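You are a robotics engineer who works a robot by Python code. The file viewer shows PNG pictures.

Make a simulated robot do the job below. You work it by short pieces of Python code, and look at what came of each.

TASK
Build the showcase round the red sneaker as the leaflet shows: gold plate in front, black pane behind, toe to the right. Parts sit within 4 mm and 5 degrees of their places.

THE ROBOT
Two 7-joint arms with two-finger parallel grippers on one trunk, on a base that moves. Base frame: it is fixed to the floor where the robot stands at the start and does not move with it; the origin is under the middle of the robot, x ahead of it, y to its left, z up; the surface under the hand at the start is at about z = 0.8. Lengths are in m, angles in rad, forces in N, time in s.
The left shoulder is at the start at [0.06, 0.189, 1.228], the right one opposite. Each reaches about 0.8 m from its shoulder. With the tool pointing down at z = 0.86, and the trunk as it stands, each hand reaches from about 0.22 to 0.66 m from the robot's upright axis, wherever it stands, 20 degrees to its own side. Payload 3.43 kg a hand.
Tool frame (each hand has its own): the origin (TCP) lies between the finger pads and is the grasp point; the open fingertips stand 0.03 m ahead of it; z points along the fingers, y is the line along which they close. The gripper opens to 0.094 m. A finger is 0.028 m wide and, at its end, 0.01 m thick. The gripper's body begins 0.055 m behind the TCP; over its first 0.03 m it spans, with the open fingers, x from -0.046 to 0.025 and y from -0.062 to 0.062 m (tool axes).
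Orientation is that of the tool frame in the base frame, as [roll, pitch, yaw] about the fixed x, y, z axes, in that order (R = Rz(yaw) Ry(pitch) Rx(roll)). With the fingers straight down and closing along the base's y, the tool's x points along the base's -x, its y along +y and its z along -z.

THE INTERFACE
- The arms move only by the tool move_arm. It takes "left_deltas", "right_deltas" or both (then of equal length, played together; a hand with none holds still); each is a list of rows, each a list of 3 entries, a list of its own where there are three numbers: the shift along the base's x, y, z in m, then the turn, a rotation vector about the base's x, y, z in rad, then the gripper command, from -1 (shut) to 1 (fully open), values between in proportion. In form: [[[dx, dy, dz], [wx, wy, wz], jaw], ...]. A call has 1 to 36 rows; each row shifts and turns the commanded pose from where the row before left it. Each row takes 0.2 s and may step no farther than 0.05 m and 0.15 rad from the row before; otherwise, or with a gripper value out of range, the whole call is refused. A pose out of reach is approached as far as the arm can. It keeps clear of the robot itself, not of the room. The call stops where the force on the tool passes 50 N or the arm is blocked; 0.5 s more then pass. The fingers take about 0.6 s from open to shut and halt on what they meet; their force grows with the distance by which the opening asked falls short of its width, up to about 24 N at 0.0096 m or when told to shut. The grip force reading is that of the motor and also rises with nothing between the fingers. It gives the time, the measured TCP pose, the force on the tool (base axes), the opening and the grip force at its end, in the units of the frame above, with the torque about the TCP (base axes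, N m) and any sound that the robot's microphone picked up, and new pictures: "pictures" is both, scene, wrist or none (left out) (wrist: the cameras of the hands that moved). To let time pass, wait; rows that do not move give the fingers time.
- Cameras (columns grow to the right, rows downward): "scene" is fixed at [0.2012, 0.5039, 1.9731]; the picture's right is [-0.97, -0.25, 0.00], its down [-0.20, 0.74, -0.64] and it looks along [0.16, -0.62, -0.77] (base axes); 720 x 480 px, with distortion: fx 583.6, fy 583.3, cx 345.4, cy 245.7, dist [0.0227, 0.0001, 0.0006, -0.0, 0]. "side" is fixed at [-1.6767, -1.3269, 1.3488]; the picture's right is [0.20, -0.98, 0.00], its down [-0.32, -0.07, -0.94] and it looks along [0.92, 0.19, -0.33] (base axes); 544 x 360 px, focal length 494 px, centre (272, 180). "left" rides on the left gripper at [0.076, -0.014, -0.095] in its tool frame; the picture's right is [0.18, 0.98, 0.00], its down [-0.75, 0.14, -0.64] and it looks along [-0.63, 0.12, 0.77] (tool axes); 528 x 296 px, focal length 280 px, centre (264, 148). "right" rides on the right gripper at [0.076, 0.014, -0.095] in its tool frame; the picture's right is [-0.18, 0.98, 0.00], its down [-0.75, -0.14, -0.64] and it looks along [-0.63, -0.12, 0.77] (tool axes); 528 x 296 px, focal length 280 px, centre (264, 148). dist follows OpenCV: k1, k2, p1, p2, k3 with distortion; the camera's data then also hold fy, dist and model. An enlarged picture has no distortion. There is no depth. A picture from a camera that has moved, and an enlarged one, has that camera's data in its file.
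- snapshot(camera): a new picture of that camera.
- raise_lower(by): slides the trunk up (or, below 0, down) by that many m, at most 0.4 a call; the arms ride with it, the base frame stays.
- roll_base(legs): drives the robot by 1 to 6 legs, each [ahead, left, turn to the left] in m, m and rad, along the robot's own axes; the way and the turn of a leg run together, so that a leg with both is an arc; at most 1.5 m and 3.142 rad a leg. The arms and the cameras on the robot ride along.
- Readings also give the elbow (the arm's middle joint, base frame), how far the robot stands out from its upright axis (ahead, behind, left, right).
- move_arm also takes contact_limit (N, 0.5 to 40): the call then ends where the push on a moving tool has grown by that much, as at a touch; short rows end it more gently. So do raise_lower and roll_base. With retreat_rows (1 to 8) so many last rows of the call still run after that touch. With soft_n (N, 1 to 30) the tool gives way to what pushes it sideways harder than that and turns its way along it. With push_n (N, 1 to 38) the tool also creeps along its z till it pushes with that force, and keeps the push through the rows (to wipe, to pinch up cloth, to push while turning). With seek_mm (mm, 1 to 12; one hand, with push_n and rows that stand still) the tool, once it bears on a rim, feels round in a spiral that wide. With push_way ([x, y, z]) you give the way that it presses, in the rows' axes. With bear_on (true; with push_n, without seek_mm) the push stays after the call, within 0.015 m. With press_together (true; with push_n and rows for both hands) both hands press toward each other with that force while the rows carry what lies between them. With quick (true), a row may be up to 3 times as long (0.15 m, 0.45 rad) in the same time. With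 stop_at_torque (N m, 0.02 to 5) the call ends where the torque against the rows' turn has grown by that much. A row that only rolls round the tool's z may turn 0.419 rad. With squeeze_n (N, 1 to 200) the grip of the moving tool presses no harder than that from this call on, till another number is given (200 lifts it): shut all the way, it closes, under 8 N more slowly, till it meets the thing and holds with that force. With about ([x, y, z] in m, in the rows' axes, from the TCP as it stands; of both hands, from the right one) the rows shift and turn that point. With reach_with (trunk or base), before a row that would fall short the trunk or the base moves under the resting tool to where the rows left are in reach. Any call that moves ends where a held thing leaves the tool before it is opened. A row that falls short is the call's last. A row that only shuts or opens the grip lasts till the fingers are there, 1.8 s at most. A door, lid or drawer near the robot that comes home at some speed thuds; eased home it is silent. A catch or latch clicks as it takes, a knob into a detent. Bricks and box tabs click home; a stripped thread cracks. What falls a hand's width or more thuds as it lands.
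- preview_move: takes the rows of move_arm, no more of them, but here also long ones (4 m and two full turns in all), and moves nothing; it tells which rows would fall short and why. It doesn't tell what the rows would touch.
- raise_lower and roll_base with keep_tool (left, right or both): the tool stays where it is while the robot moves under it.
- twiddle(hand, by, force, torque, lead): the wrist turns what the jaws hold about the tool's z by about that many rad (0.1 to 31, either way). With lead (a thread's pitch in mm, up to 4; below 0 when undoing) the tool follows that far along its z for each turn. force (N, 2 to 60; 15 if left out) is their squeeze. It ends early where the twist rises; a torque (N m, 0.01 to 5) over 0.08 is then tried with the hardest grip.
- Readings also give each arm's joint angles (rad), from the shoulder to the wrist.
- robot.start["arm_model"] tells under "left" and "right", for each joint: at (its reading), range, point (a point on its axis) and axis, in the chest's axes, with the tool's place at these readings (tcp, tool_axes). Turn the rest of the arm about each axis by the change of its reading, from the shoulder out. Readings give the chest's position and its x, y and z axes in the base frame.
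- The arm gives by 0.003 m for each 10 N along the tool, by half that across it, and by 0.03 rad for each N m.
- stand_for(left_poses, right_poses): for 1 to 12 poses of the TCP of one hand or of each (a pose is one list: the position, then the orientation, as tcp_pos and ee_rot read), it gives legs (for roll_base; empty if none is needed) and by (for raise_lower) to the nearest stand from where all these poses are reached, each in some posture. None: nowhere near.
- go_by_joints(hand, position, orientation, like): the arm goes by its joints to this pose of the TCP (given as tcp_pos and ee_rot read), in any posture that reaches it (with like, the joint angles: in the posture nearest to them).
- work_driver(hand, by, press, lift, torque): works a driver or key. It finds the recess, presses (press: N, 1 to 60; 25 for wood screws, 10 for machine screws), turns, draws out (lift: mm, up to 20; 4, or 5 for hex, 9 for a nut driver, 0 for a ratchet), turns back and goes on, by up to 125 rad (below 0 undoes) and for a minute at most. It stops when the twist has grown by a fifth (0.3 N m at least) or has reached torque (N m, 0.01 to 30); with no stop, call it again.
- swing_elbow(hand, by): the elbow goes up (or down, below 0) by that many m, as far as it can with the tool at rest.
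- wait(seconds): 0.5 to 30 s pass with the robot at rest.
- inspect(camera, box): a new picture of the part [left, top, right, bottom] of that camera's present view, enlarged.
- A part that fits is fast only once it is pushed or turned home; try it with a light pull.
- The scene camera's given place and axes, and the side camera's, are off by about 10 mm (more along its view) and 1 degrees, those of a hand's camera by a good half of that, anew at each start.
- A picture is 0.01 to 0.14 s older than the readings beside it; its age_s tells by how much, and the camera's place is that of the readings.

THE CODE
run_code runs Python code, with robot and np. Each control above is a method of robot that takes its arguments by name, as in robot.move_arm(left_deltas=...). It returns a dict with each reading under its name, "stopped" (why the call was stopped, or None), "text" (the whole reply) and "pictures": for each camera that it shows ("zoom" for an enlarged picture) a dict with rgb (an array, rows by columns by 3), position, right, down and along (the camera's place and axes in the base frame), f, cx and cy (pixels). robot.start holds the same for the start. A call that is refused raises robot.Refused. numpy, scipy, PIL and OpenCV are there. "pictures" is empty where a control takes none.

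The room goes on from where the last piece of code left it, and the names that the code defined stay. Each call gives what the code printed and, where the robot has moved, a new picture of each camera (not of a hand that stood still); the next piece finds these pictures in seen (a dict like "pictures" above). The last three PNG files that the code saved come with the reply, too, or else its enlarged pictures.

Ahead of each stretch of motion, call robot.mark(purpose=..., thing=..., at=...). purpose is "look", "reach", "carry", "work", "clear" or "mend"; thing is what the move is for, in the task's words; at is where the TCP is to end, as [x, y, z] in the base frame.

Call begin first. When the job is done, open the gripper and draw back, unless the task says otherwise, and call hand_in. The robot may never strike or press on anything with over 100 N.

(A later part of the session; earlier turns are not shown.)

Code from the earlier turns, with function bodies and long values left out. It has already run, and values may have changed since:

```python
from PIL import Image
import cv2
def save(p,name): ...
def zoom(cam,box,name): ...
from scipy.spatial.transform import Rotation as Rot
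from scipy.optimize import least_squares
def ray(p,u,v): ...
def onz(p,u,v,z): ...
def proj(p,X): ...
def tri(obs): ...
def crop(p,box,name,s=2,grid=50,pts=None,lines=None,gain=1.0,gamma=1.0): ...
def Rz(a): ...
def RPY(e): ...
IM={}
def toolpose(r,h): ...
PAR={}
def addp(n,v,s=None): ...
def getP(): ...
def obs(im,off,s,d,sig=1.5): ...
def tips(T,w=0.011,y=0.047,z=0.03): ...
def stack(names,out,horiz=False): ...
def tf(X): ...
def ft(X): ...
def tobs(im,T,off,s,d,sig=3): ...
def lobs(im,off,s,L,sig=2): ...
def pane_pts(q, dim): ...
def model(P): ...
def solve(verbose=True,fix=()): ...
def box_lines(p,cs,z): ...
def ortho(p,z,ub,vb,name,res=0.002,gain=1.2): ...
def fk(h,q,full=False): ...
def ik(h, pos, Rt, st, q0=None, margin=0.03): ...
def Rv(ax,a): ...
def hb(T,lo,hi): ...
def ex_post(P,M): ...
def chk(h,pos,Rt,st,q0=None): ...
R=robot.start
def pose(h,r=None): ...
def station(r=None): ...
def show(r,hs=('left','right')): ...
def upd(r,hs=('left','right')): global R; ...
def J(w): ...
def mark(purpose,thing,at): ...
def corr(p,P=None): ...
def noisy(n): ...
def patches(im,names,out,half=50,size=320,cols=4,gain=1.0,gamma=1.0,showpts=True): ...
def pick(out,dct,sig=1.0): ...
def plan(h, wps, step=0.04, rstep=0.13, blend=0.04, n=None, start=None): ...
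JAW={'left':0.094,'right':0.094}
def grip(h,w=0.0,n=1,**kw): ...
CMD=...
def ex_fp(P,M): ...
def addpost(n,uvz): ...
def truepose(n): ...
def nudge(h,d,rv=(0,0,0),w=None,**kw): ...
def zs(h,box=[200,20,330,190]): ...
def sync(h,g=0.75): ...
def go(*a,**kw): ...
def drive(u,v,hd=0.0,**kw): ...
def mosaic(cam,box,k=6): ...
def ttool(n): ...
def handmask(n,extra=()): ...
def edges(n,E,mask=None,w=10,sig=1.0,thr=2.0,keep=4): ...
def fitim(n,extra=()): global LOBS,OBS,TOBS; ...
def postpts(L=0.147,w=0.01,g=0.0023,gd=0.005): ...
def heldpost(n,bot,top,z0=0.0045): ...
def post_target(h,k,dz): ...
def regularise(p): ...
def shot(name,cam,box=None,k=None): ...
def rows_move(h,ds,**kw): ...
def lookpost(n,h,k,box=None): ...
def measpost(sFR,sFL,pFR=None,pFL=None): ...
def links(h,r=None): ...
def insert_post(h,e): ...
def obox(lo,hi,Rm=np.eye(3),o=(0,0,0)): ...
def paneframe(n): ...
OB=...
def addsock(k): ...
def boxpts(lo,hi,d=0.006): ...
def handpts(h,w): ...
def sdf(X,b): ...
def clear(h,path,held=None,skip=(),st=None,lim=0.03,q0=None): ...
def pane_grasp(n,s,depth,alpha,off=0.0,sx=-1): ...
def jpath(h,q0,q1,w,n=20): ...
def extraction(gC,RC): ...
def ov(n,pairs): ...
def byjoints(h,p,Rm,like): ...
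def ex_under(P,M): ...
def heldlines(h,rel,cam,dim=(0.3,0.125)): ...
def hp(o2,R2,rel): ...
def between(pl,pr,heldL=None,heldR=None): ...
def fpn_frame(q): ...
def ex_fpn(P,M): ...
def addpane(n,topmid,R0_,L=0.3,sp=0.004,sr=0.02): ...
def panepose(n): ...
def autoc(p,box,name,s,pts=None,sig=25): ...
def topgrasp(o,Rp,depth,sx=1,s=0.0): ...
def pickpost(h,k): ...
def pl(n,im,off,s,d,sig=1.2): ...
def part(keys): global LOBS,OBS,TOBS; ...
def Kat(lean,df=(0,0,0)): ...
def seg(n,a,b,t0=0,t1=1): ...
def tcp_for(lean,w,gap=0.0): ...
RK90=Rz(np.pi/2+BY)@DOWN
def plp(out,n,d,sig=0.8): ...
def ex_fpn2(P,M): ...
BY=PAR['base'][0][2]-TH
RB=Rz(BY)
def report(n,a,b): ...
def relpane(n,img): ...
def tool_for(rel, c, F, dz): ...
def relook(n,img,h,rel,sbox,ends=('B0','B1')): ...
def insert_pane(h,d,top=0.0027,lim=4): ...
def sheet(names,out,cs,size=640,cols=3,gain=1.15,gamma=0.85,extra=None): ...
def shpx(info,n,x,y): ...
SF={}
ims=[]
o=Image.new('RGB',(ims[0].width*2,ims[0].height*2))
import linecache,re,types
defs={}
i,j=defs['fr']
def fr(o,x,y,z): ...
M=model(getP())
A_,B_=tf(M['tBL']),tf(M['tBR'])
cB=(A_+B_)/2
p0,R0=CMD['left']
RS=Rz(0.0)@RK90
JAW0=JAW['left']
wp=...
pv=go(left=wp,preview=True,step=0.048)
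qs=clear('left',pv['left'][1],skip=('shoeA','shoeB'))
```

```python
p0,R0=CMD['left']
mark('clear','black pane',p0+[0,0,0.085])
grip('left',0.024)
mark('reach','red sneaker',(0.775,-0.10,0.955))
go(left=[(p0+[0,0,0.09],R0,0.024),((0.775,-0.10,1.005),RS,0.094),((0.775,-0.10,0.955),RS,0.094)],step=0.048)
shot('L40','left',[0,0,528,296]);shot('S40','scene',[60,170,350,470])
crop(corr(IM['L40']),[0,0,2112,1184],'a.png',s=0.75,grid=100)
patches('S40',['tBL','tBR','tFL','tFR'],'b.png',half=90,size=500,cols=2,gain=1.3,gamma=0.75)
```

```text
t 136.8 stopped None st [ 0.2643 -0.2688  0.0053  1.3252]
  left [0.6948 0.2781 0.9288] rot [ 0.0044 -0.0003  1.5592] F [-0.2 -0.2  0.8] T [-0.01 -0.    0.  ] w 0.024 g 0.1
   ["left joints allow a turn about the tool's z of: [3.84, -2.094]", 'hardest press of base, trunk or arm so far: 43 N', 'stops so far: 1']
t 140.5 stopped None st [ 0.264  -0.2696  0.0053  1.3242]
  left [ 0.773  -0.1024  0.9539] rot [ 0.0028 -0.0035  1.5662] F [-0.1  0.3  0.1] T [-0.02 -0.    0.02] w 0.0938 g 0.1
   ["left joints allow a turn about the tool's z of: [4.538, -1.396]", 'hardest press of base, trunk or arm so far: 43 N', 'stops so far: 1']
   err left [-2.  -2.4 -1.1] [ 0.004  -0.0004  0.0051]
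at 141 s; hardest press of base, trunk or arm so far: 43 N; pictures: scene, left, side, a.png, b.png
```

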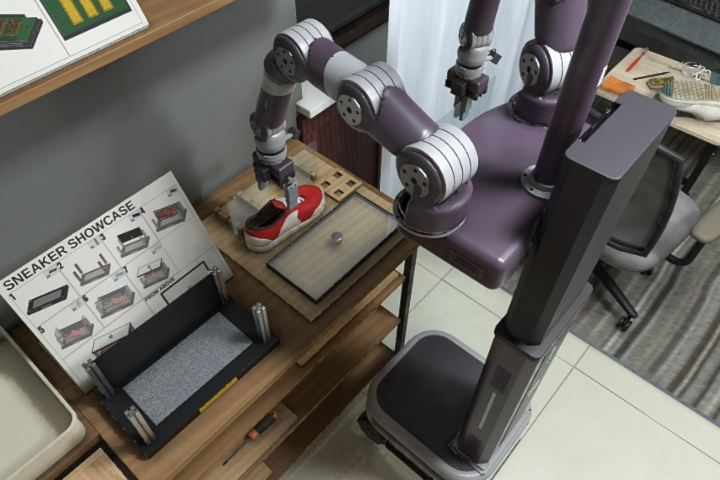

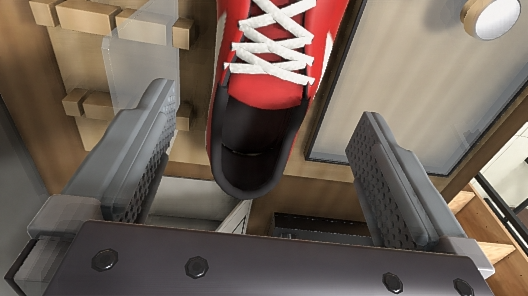

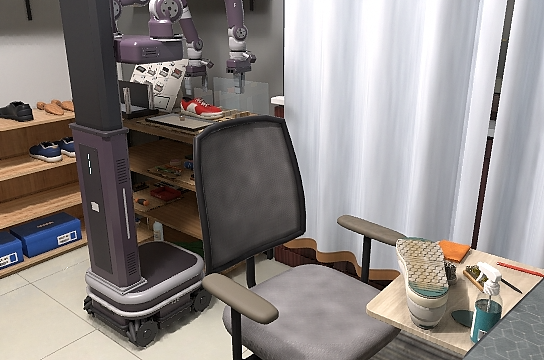

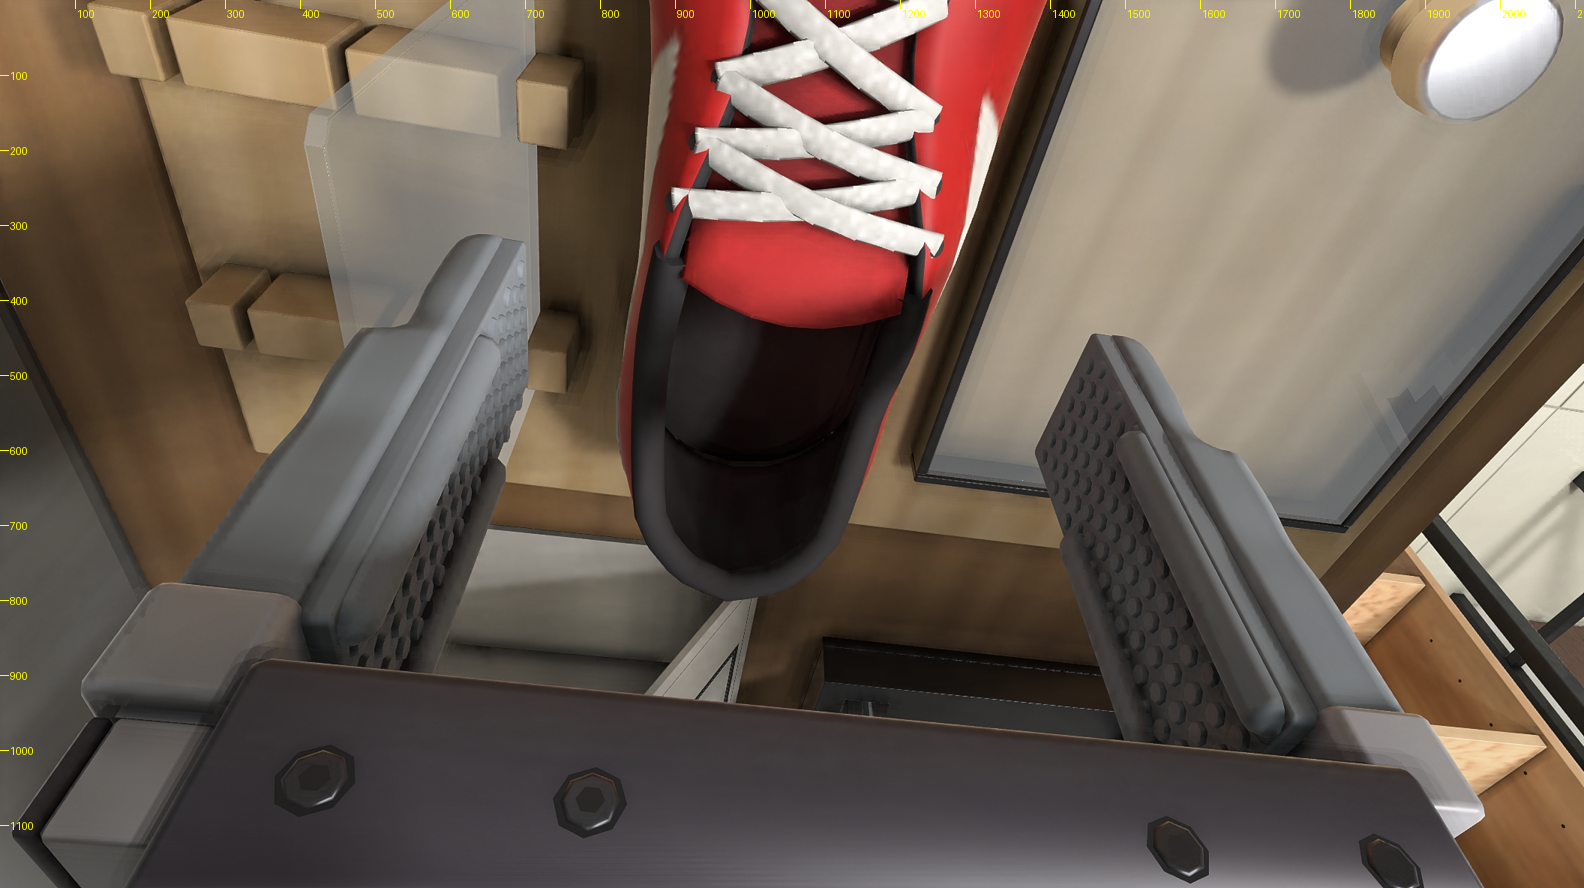

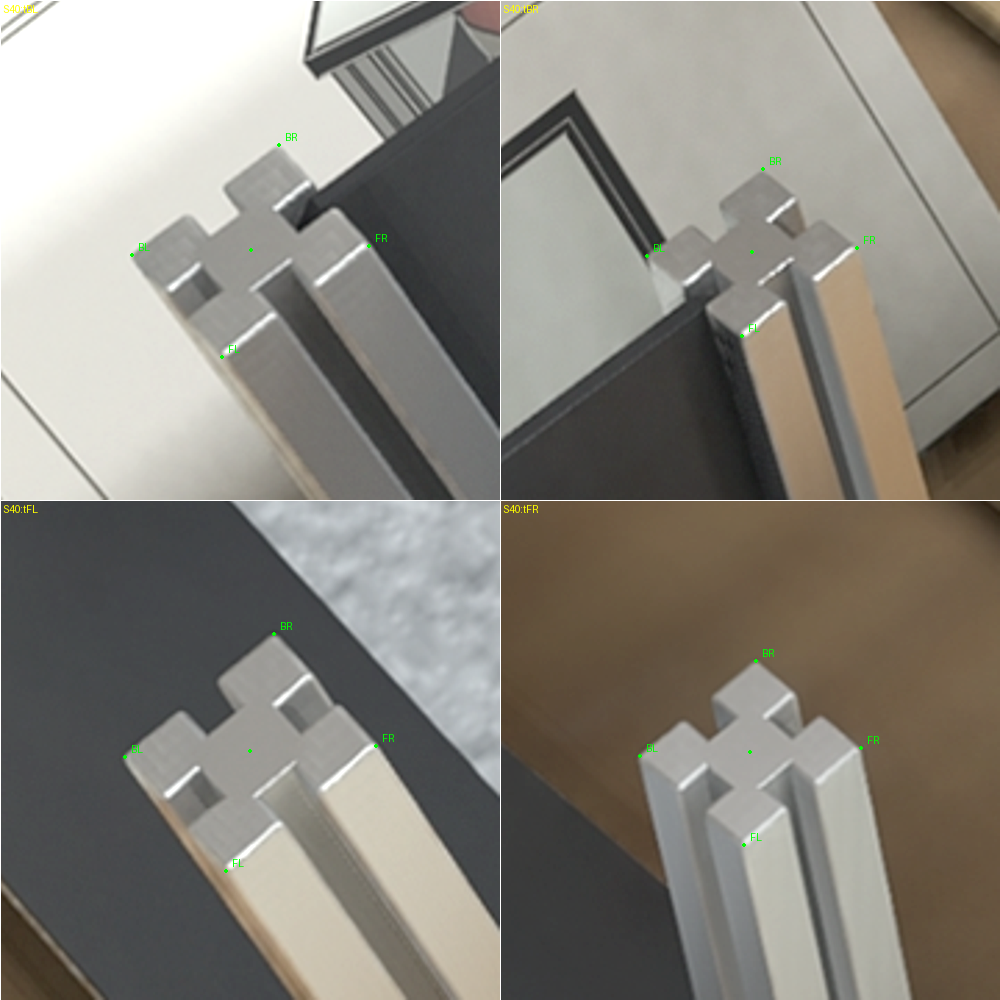

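```python
p=corr(IM['L40']);print('cam',tf(p['position']))
print([ (k,proj(p,ft(SF[k]))[0].round()*0.75) for k in('D','E','A')])
ims=[ortho(p,z,(0.70,0.88),(-0.18,0.02),'t.png',res=0.0003,gain=1.2) for z in(0.835,0.86)]
o=Image.new('RGB',(ims[0].width*2,ims[0].height))
for i,m in enumerate(ims): o.paste(m,(i*m.width,0))
o.save('a.png')
shot('S41','scene',[105,185,235,315]);crop(IM['S41'],[0,0,780,780],'b.png',s=1.5,grid=0)
```

```text
cam [ 0.7911 -0.1837  1.0455]
[('D', array([916.5, 301.5])), ('E', array([663.  , 258.75])), ('A', array([979.5 , 101.25]))]
at 141 s; hardest press of base, trunk or arm so far: 43 N; pictures: t.png, a.png, b.png
```

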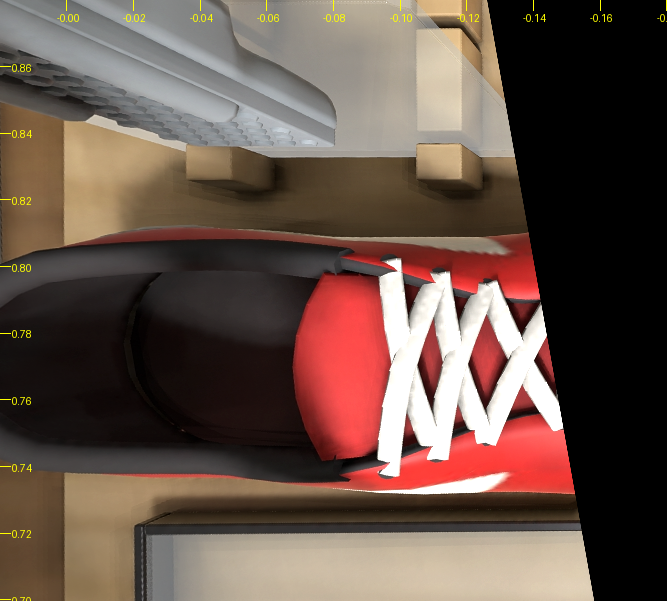

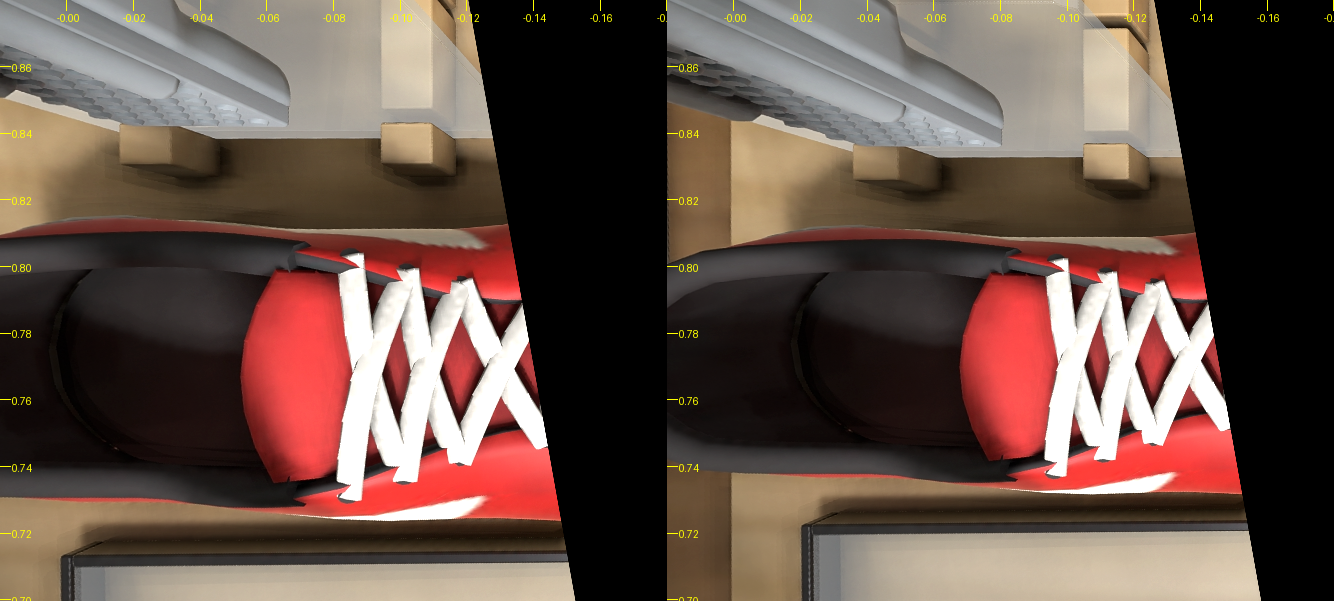

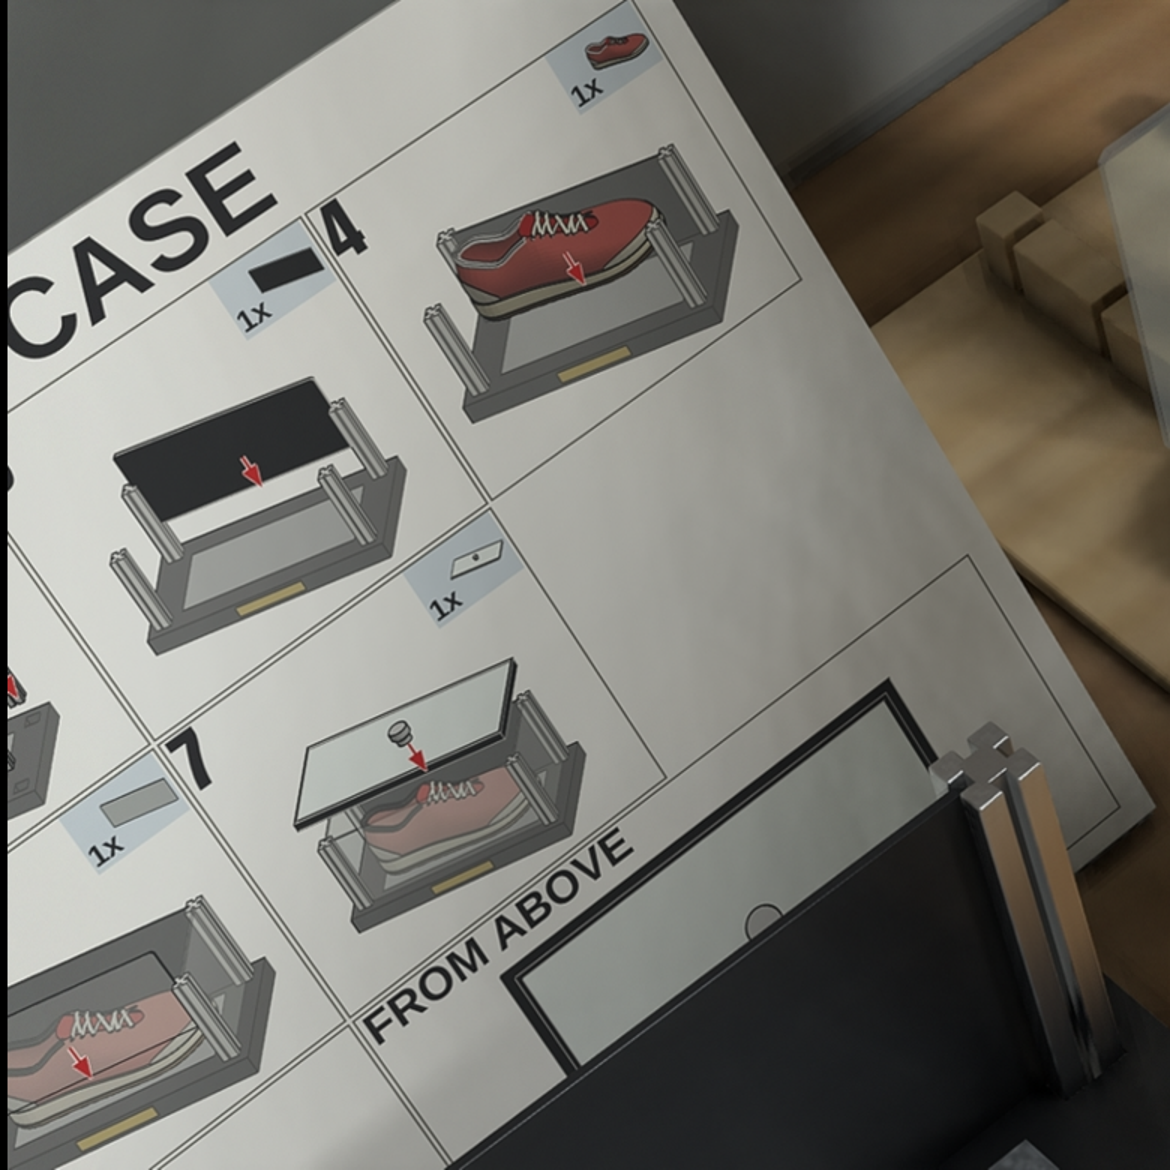

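```python
mark('reach','red sneaker',(0.7725,-0.105,0.870))
go(left=[((0.7727,-0.105,0.908),RS,0.094)],step=0.04)
d_=np.array([0.7727,-0.105,0.870])-CMD['left'][0]
rows_move('left',[list(d_/4)]*4,contact_limit=8)
if not R['stopped']:
    grip('left',0)
shot('L41','left',[0,0,528,296]);shot('S42','scene',[230,160,340,265])
crop(corr(IM['L41']),[0,0,2112,1184],'a.png',s=0.6,grid=100);crop(IM['S42'],[0,0,660,630],'b.png',s=1.5,grid=0)
```

```text
t 141.6 stopped None st [ 0.264  -0.2694  0.0053  1.3242]
  left [ 0.7726 -0.103   0.9066] rot [0.0005 0.0005 1.5632] F [-0.4  0.4 -0.3] T [-0.01 -0.    0.  ] w 0.0938 g 0.0
   ["left joints allow a turn about the tool's z of: [4.538, -1.396]", 'hardest press of base, trunk or arm so far: 43 N', 'stops so far: 1']
   err left [-0.1  2.  -1.4] [0.     0.0006 0.0021]
t 143.4 stopped None st [ 0.2642 -0.2694  0.0053  1.3242]
  left [ 0.7744 -0.1052  0.8705] rot [0.0005 0.0005 1.5632] F [0.4 0.1 0. ] T [-0.04  0.02  0.02] w 0.0938 g 0.1
   ["left joints allow a turn about the tool's z of: [4.538, -1.396]", 'hardest press of base, trunk or arm so far: 43 N', 'stops so far: 1']
t 144.3 stopped None st [ 0.2638 -0.2693  0.0054  1.3242]
  left [ 0.7743 -0.1058  0.8707] rot [0.0068 0.0052 1.5652] F [-0.9  1.   0.1] T [ 0.03 -0.05  0.03] w 0.0822 g 24.3
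   ["left joints allow a turn about the tool's z of: [4.538, -1.396]", 'hardest press of base, trunk or arm so far: 43 N', 'stops so far: 1']
at 144 s; hardest press of base, trunk or arm so far: 43 N; pictures: scene, left, side, a.png, b.png
```

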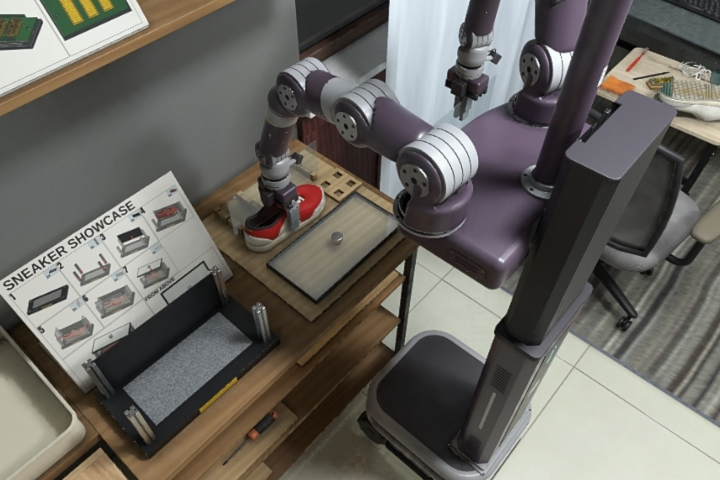

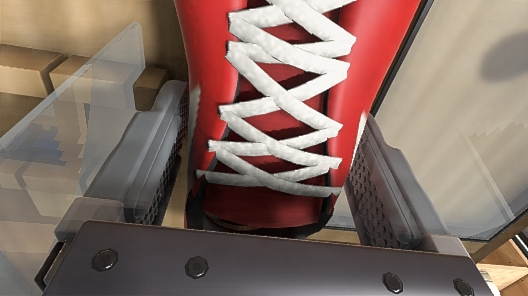

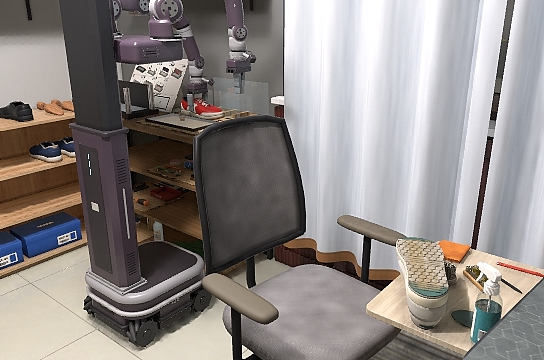

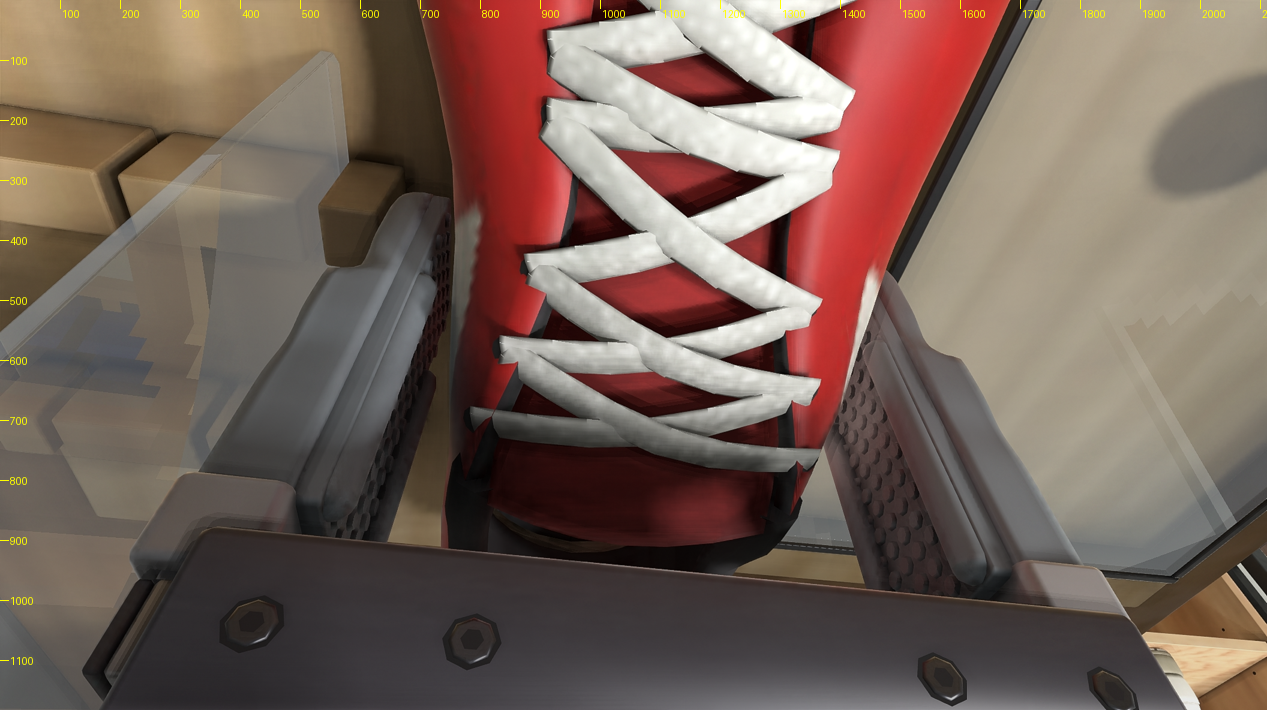

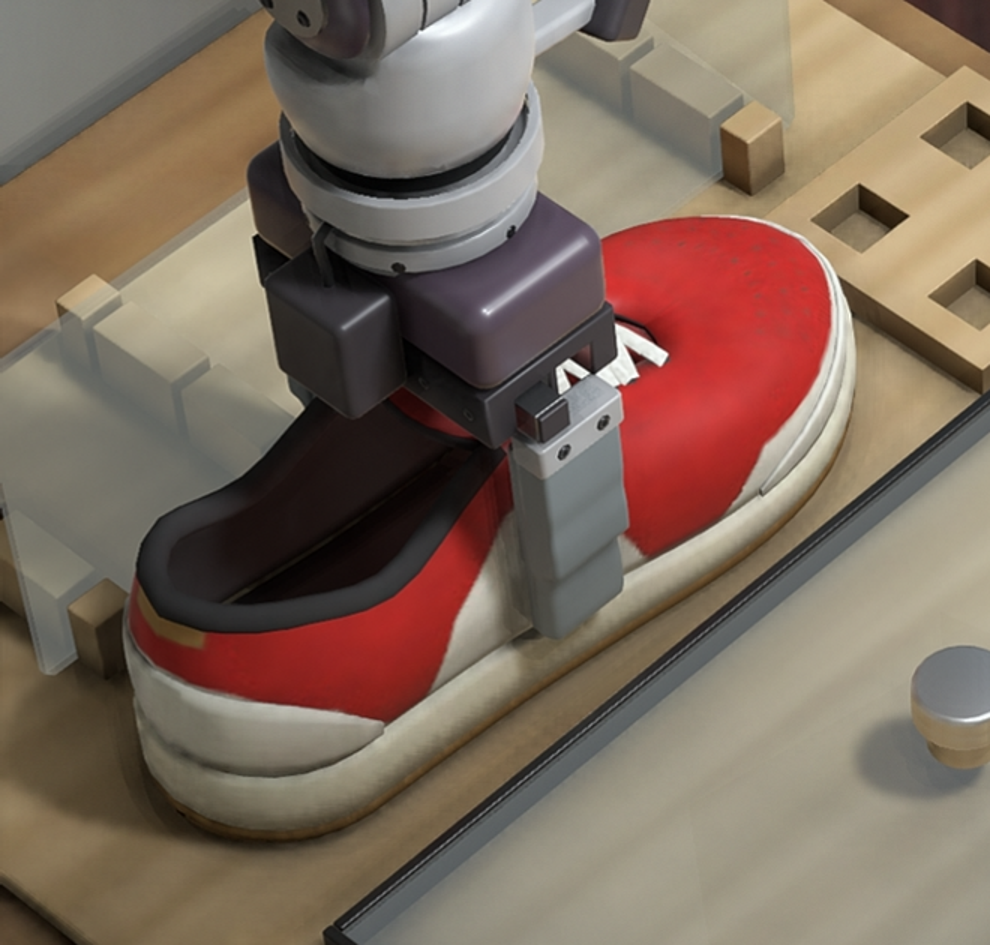

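```python
mark('carry','red sneaker',(0.624,0.338,0.89))
nudge('left',[0,0,0.035],step=0.025,hold=1)
shot('L42','left',[0,0,528,296]);shot('S43','scene',[230,150,340,265]);shot('D43','side',[165,85,245,135])
def flow(a,b,pts):
    A=cv2.cvtColor(IM[a]['rgb'],cv2.COLOR_RGB2GRAY);B=cv2.cvtColor(IM[b]['rgb'],cv2.COLOR_RGB2GRAY)
    q_,st_,er_=cv2.calcOpticalFlowPyrLK(A,B,np.array(pts,np.float32).reshape(-1,1,2),None,winSize=(61,61),maxLevel=3)
    return (q_.reshape(-1,2)-np.array(pts)).round(1)
LP=[(920,60),(1415,160),(880,430),(1365,505),(790,685),(1360,755)]
print(flow('L41','L42',LP))
crop(corr(IM['L42']),[0,0,2112,1184],'a.png',s=0.5,grid=100);crop(IM['S43'],[0,0,660,690],'b.png',s=1.3,grid=0);crop(IM['D43'],[0,0,480,300],'c.png',s=2,grid=0)
```

```text
t 145.6 stopped None st [ 0.2643 -0.2696  0.0053  1.3252]
  left [ 0.7742 -0.1052  0.9053] rot [0.0091 0.0059 1.5652] F [-0.7 -0.  -3. ] T [ 0.03  0.04 -0.01] w 0.0822 g 24.0
   ["left joints allow a turn about the tool's z of: [4.538, -1.396]", 'hardest press of base, trunk or arm so far: 43 N', 'stops so far: 1']
   err left [ 1.5 -0.2  0.3] [0.0021 0.0092 0.0035]
[[ 0.1  0.1]
 [ 0.   0.1]
 [ 0.2  0.4]
 [-0.1  0.1]
 [-0.1  0.2]
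 [-0.4  0.7]]
at 146 s; hardest press of base, trunk or arm so far: 43 N; pictures: scene, left, side, a.png, b.png, c.png
```

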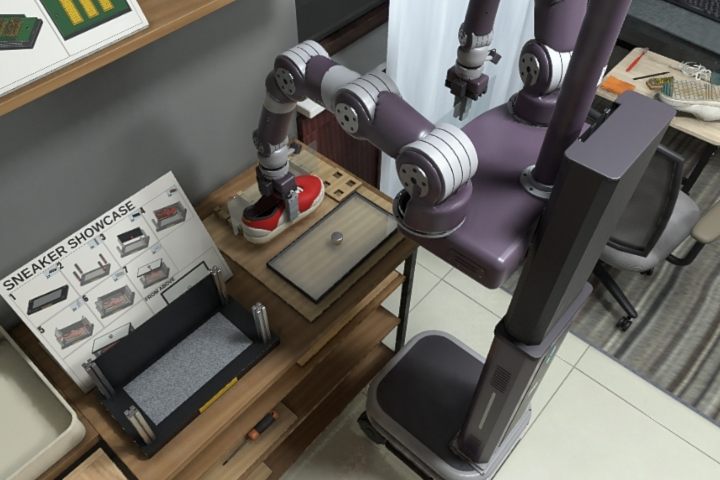

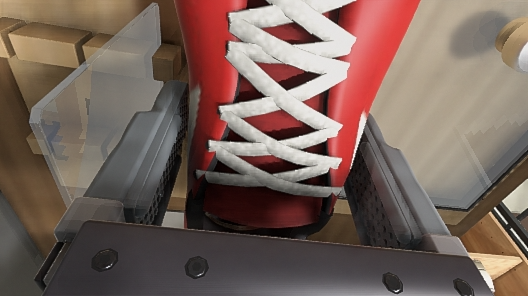

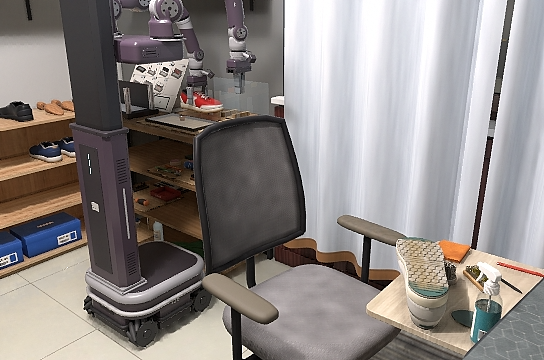

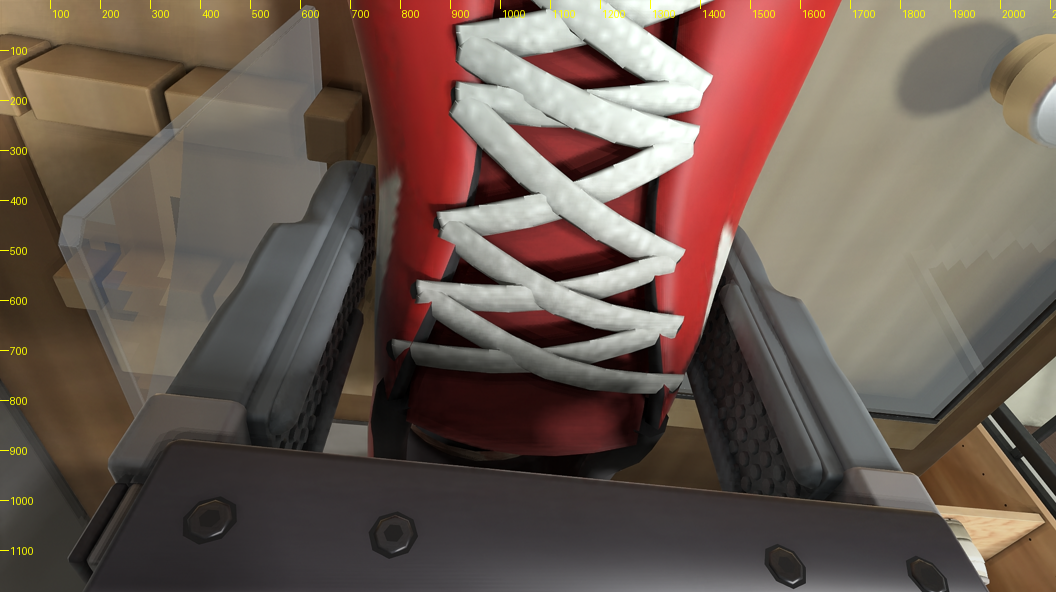

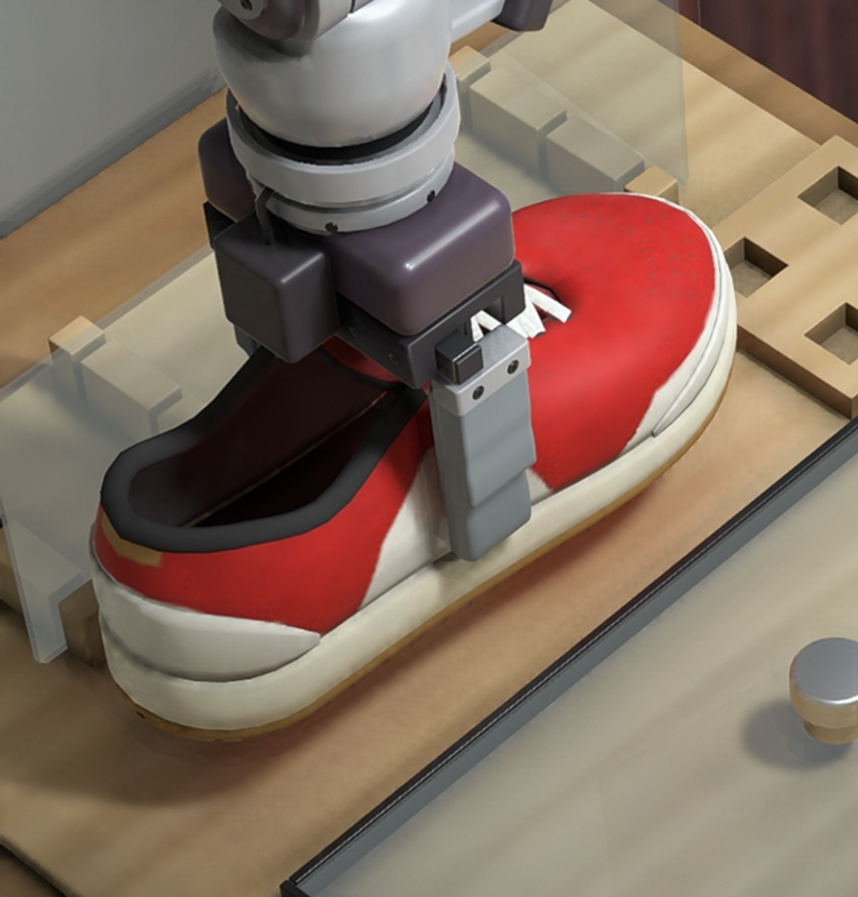

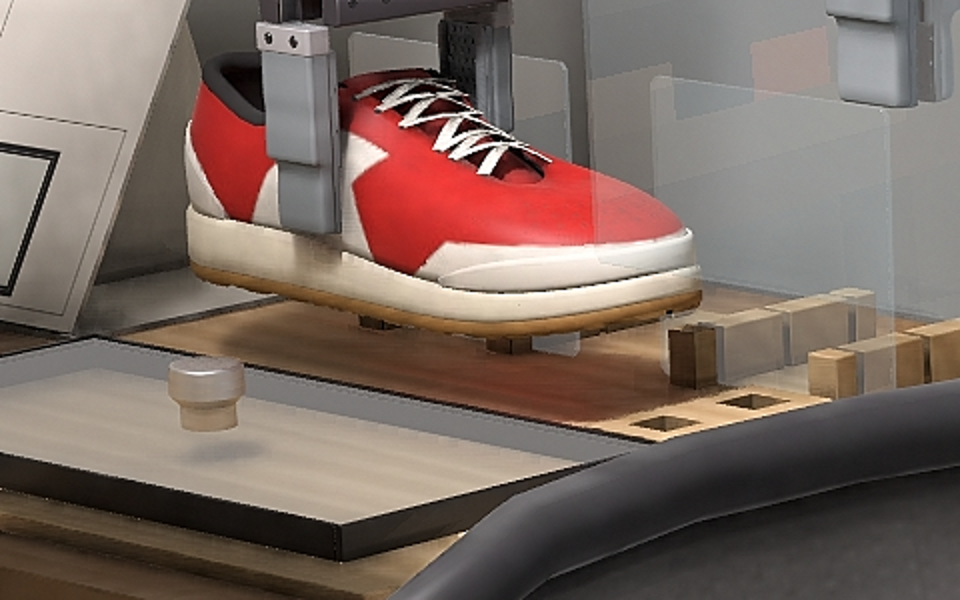

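```python
def flow2(a,b,X,win=41,Xb=None):
    pa,pb=corr(IM[a]),corr(IM[b]);qa=proj(pa,ft(X)).astype(np.float32);qb=proj(pb,ft(X if Xb is None else Xb)).astype(np.float32);out=[]
    def g(p,q,h):
        G=np.asarray(p['rgb']).astype(np.float32)[...,1];c=cv2.getRectSubPix(G,(2*h+1,2*h+1),(float(q[0]-0.5),float(q[1]-0.5)));return c
    for u,v in zip(qa,qb):
        T_=g(pa,u,win//2);S_=g(pb,v,win//2+20);r_=cv2.matchTemplate(S_,T_,cv2.TM_CCOEFF_NORMED);j_,i_=np.unravel_index(r_.argmax(),r_.shape)
        def sub(a0,a1,a2): return 0.5*(a0-a2)/(a0-2*a1+a2)
        if 0<i_<40 and 0<j_<40: out.append([i_-20+sub(*r_[j_,i_-1:i_+2]),j_-20+sub(*r_[j_-1:j_+2,i_]),r_.max()])
        else: out.append([np.nan,np.nan,0])
    return np.array(out),qb
SF['cap']=np.array([0.729,-0.178,0.826]);SF['toe']=np.array([0.775,-0.254,0.84]);SF['heelB']=np.array([0.745,-0.005,0.81])
ks=['C','tab','laceN','cap','toe','heelB'];Xs=np.array([SF[k] for k in ks])
fl,qb=flow2('S25','S42',Xs,win=31);print(fl.round(2))
pS=corr(IM['S42']);C0=np.array([0.7752,-0.125,0.806])
def shoeX(x,X): return C0+x[:3]+(X-C0)@Rot.from_rotvec(x[3:]).as_matrix().T
f_=least_squares(lambda x:np.concatenate([((proj(pS,ft(shoeX(x,Xs)))-qb-fl[:,:2])*(fl[:,2:]>0.8)).ravel()/0.7,x/np.array([.003,.003,.0003,.005,.01,.03])]),np.zeros(6),loss='soft_l1');print(f_.x.round(4),f_.fun.round(1))
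tp,tR=truepose('L41');print(tp,Rot.from_matrix(tR@RK90.T).as_rotvec())
shoeR=Rot.from_rotvec(f_.x[3:]).as_matrix();shoeO=C0+f_.x[:3]
SREL=(tR.T@(shoeO-tp),tR.T@shoeR)
M=model(getP());print([k for k in M if k.startswith('m')],[tf(M[k]).round(4) for k in M if k.startswith('m')])
BC=np.mean([tf(M['s'+k]) for k in('FL','FR','BL','BR')],0);print(BC,PAR['mat'][0],BY)
```

```text
[[-0.24 -1.73  0.98]
 [-1.06 -1.7   0.98]
 [-0.99 -1.68  0.99]
 [-0.08 -1.93  0.99]
 [-0.08 -0.96  0.96]
 [-1.84 -2.24  0.88]]
[ 0.0008 -0.0006  0.     -0.0007  0.0007 -0.0023] [-1.  -0.2 -0.  -0.4  0.7  0.2 -0.6  0.6 -0.1 -0.6  1.3  0.4  0.3 -0.2  0.  -0.1  0.1 -0.1]
[ 0.7739 -0.1056  0.8708] [0.0006 0.0074 0.0041]
['mFL', 'mFR', 'mBL', 'mBR'] [array([0.5652, 0.4483, 0.8258]), array([0.5625, 0.1882, 0.8258]), array([0.6852, 0.447 , 0.8258]), array([0.6825, 0.187 , 0.8258])]
[0.6238 0.3176 0.8251] [0.06 0.13] -0.010455075004360215
at 146 s; hardest press of base, trunk or arm so far: 43 N; pictures: none, as the robot has not moved
```

```python
def shoe_tool(dz,dxy=(0,0)):
    Rt=Rz(BY-0.007)@SREL[1].T;return np.array([BC[0]+dxy[0],BC[1]+dxy[1],0.8258+dz])-Rt@SREL[0],Rt
shoePts=np.concatenate([boxpts((-0.04,-0.03,0),(0.04,0.132,0.092)),boxpts((-0.051,-0.132,0),(0.051,-0.03,0.06))])
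heldS=(shoePts@SREL[1].T+SREL[0])
pt,Rt=shoe_tool(0.012);print(pt,Rot.from_matrix(Rt@RK90.T).as_rotvec())
p0,R0=CMD['left']
wp=[((p0[0]-0.01,p0[1],1.045),R0,None),((pt[0],pt[1],1.05),Rt,None),(pt,Rt,None)]
pv=go(left=wp,preview=True,step=0.04)
for k in('shoeA','shoeB'): OB.pop(k)
qs=clear('left',pv['left'][1],heldS)
```

```text
[0.622  0.3375 0.9026] [ 0.0014  0.0067 -0.0111]
20 every row is in reach
left ik err 0.0 mm q end [ 0.94  1.56 -0.01  0.91 -0.01  0.68  0.62] {'held/base': (13, 19), 'held/postBR': (15, 15.5), 'held/postFR': (16, 15.5), 'held/black': (19, 15.5), 'held/E2': (20, 0), 'held/postBL': (24, 16), 'hand/black': (24, 19), 'held/postFL': (27, 16.5), 'held/E1': (28, 0), 'held/rack': (28, 0)}
at 146 s; hardest press of base, trunk or arm so far: 43 N; pictures: scene, side
```

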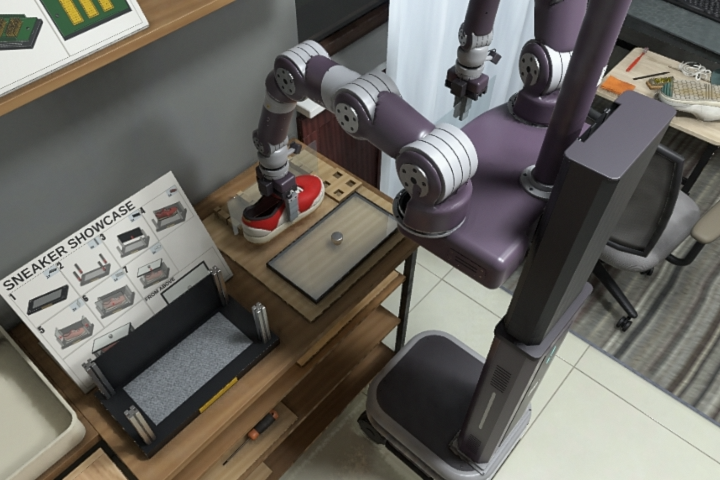

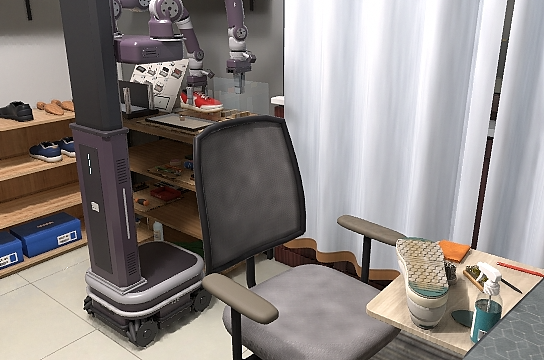

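```python
mark('carry','red sneaker',pt-[0,0,0.012])
go(left=wp,step=0.036)
shot('L43','left',[0,0,528,296]);shot('S44','scene',[80,255,290,465]);shot('D44','side',[100,65,180,135])
print(flow('L41','L43',LP))
tp,tR=truepose('L43');so=tp+tR@SREL[0];sR=tR@SREL[1];print('shoe',so-BC,Rot.from_matrix(sR).as_rotvec())
Xb=so+(Xs-C0)@sR.T
crop(corr(IM['L43']),[0,0,2112,1184],'a.png',s=0.5,grid=100);crop(IM['S44'],[0,0,1260,1260],'b.png',s=1,grid=0,pts=proj(corr(IM['S44']),ft(Xb)),gain=1.2,gamma=0.8);crop(IM['D44'],[0,0,480,420],'c.png',s=2,grid=0)
```

```text
t 151.0 stopped None st [ 0.2642 -0.2677  0.0053  1.3254]
  left [0.6205 0.3368 0.9039] rot [0.0036 0.0004 1.5542] F [ 0.8 -0.3 -2.8] T [ 0.01 -0.    0.01] w 0.0822 g 23.4
   ["left joints allow a turn about the tool's z of: [3.491, -2.269]", 'hardest press of base, trunk or arm so far: 43 N', 'stops so far: 1']
   err left [-1.4 -0.7  1.3] [ 0.0007 -0.0041  0.0042]
[[ 1.4  1. ]
 [-1.8  1.6]
 [ 0.3  0.7]
 [-1.2  0.8]
 [-0.7  0.8]
 [ 0.3  1. ]]
shoe [-0.0013 -0.0004  0.0143] [-0.0001 -0.0035 -0.0138]
at 151 s; hardest press of base, trunk or arm so far: 43 N; pictures: scene, left, side, a.png, b.png, c.png
```

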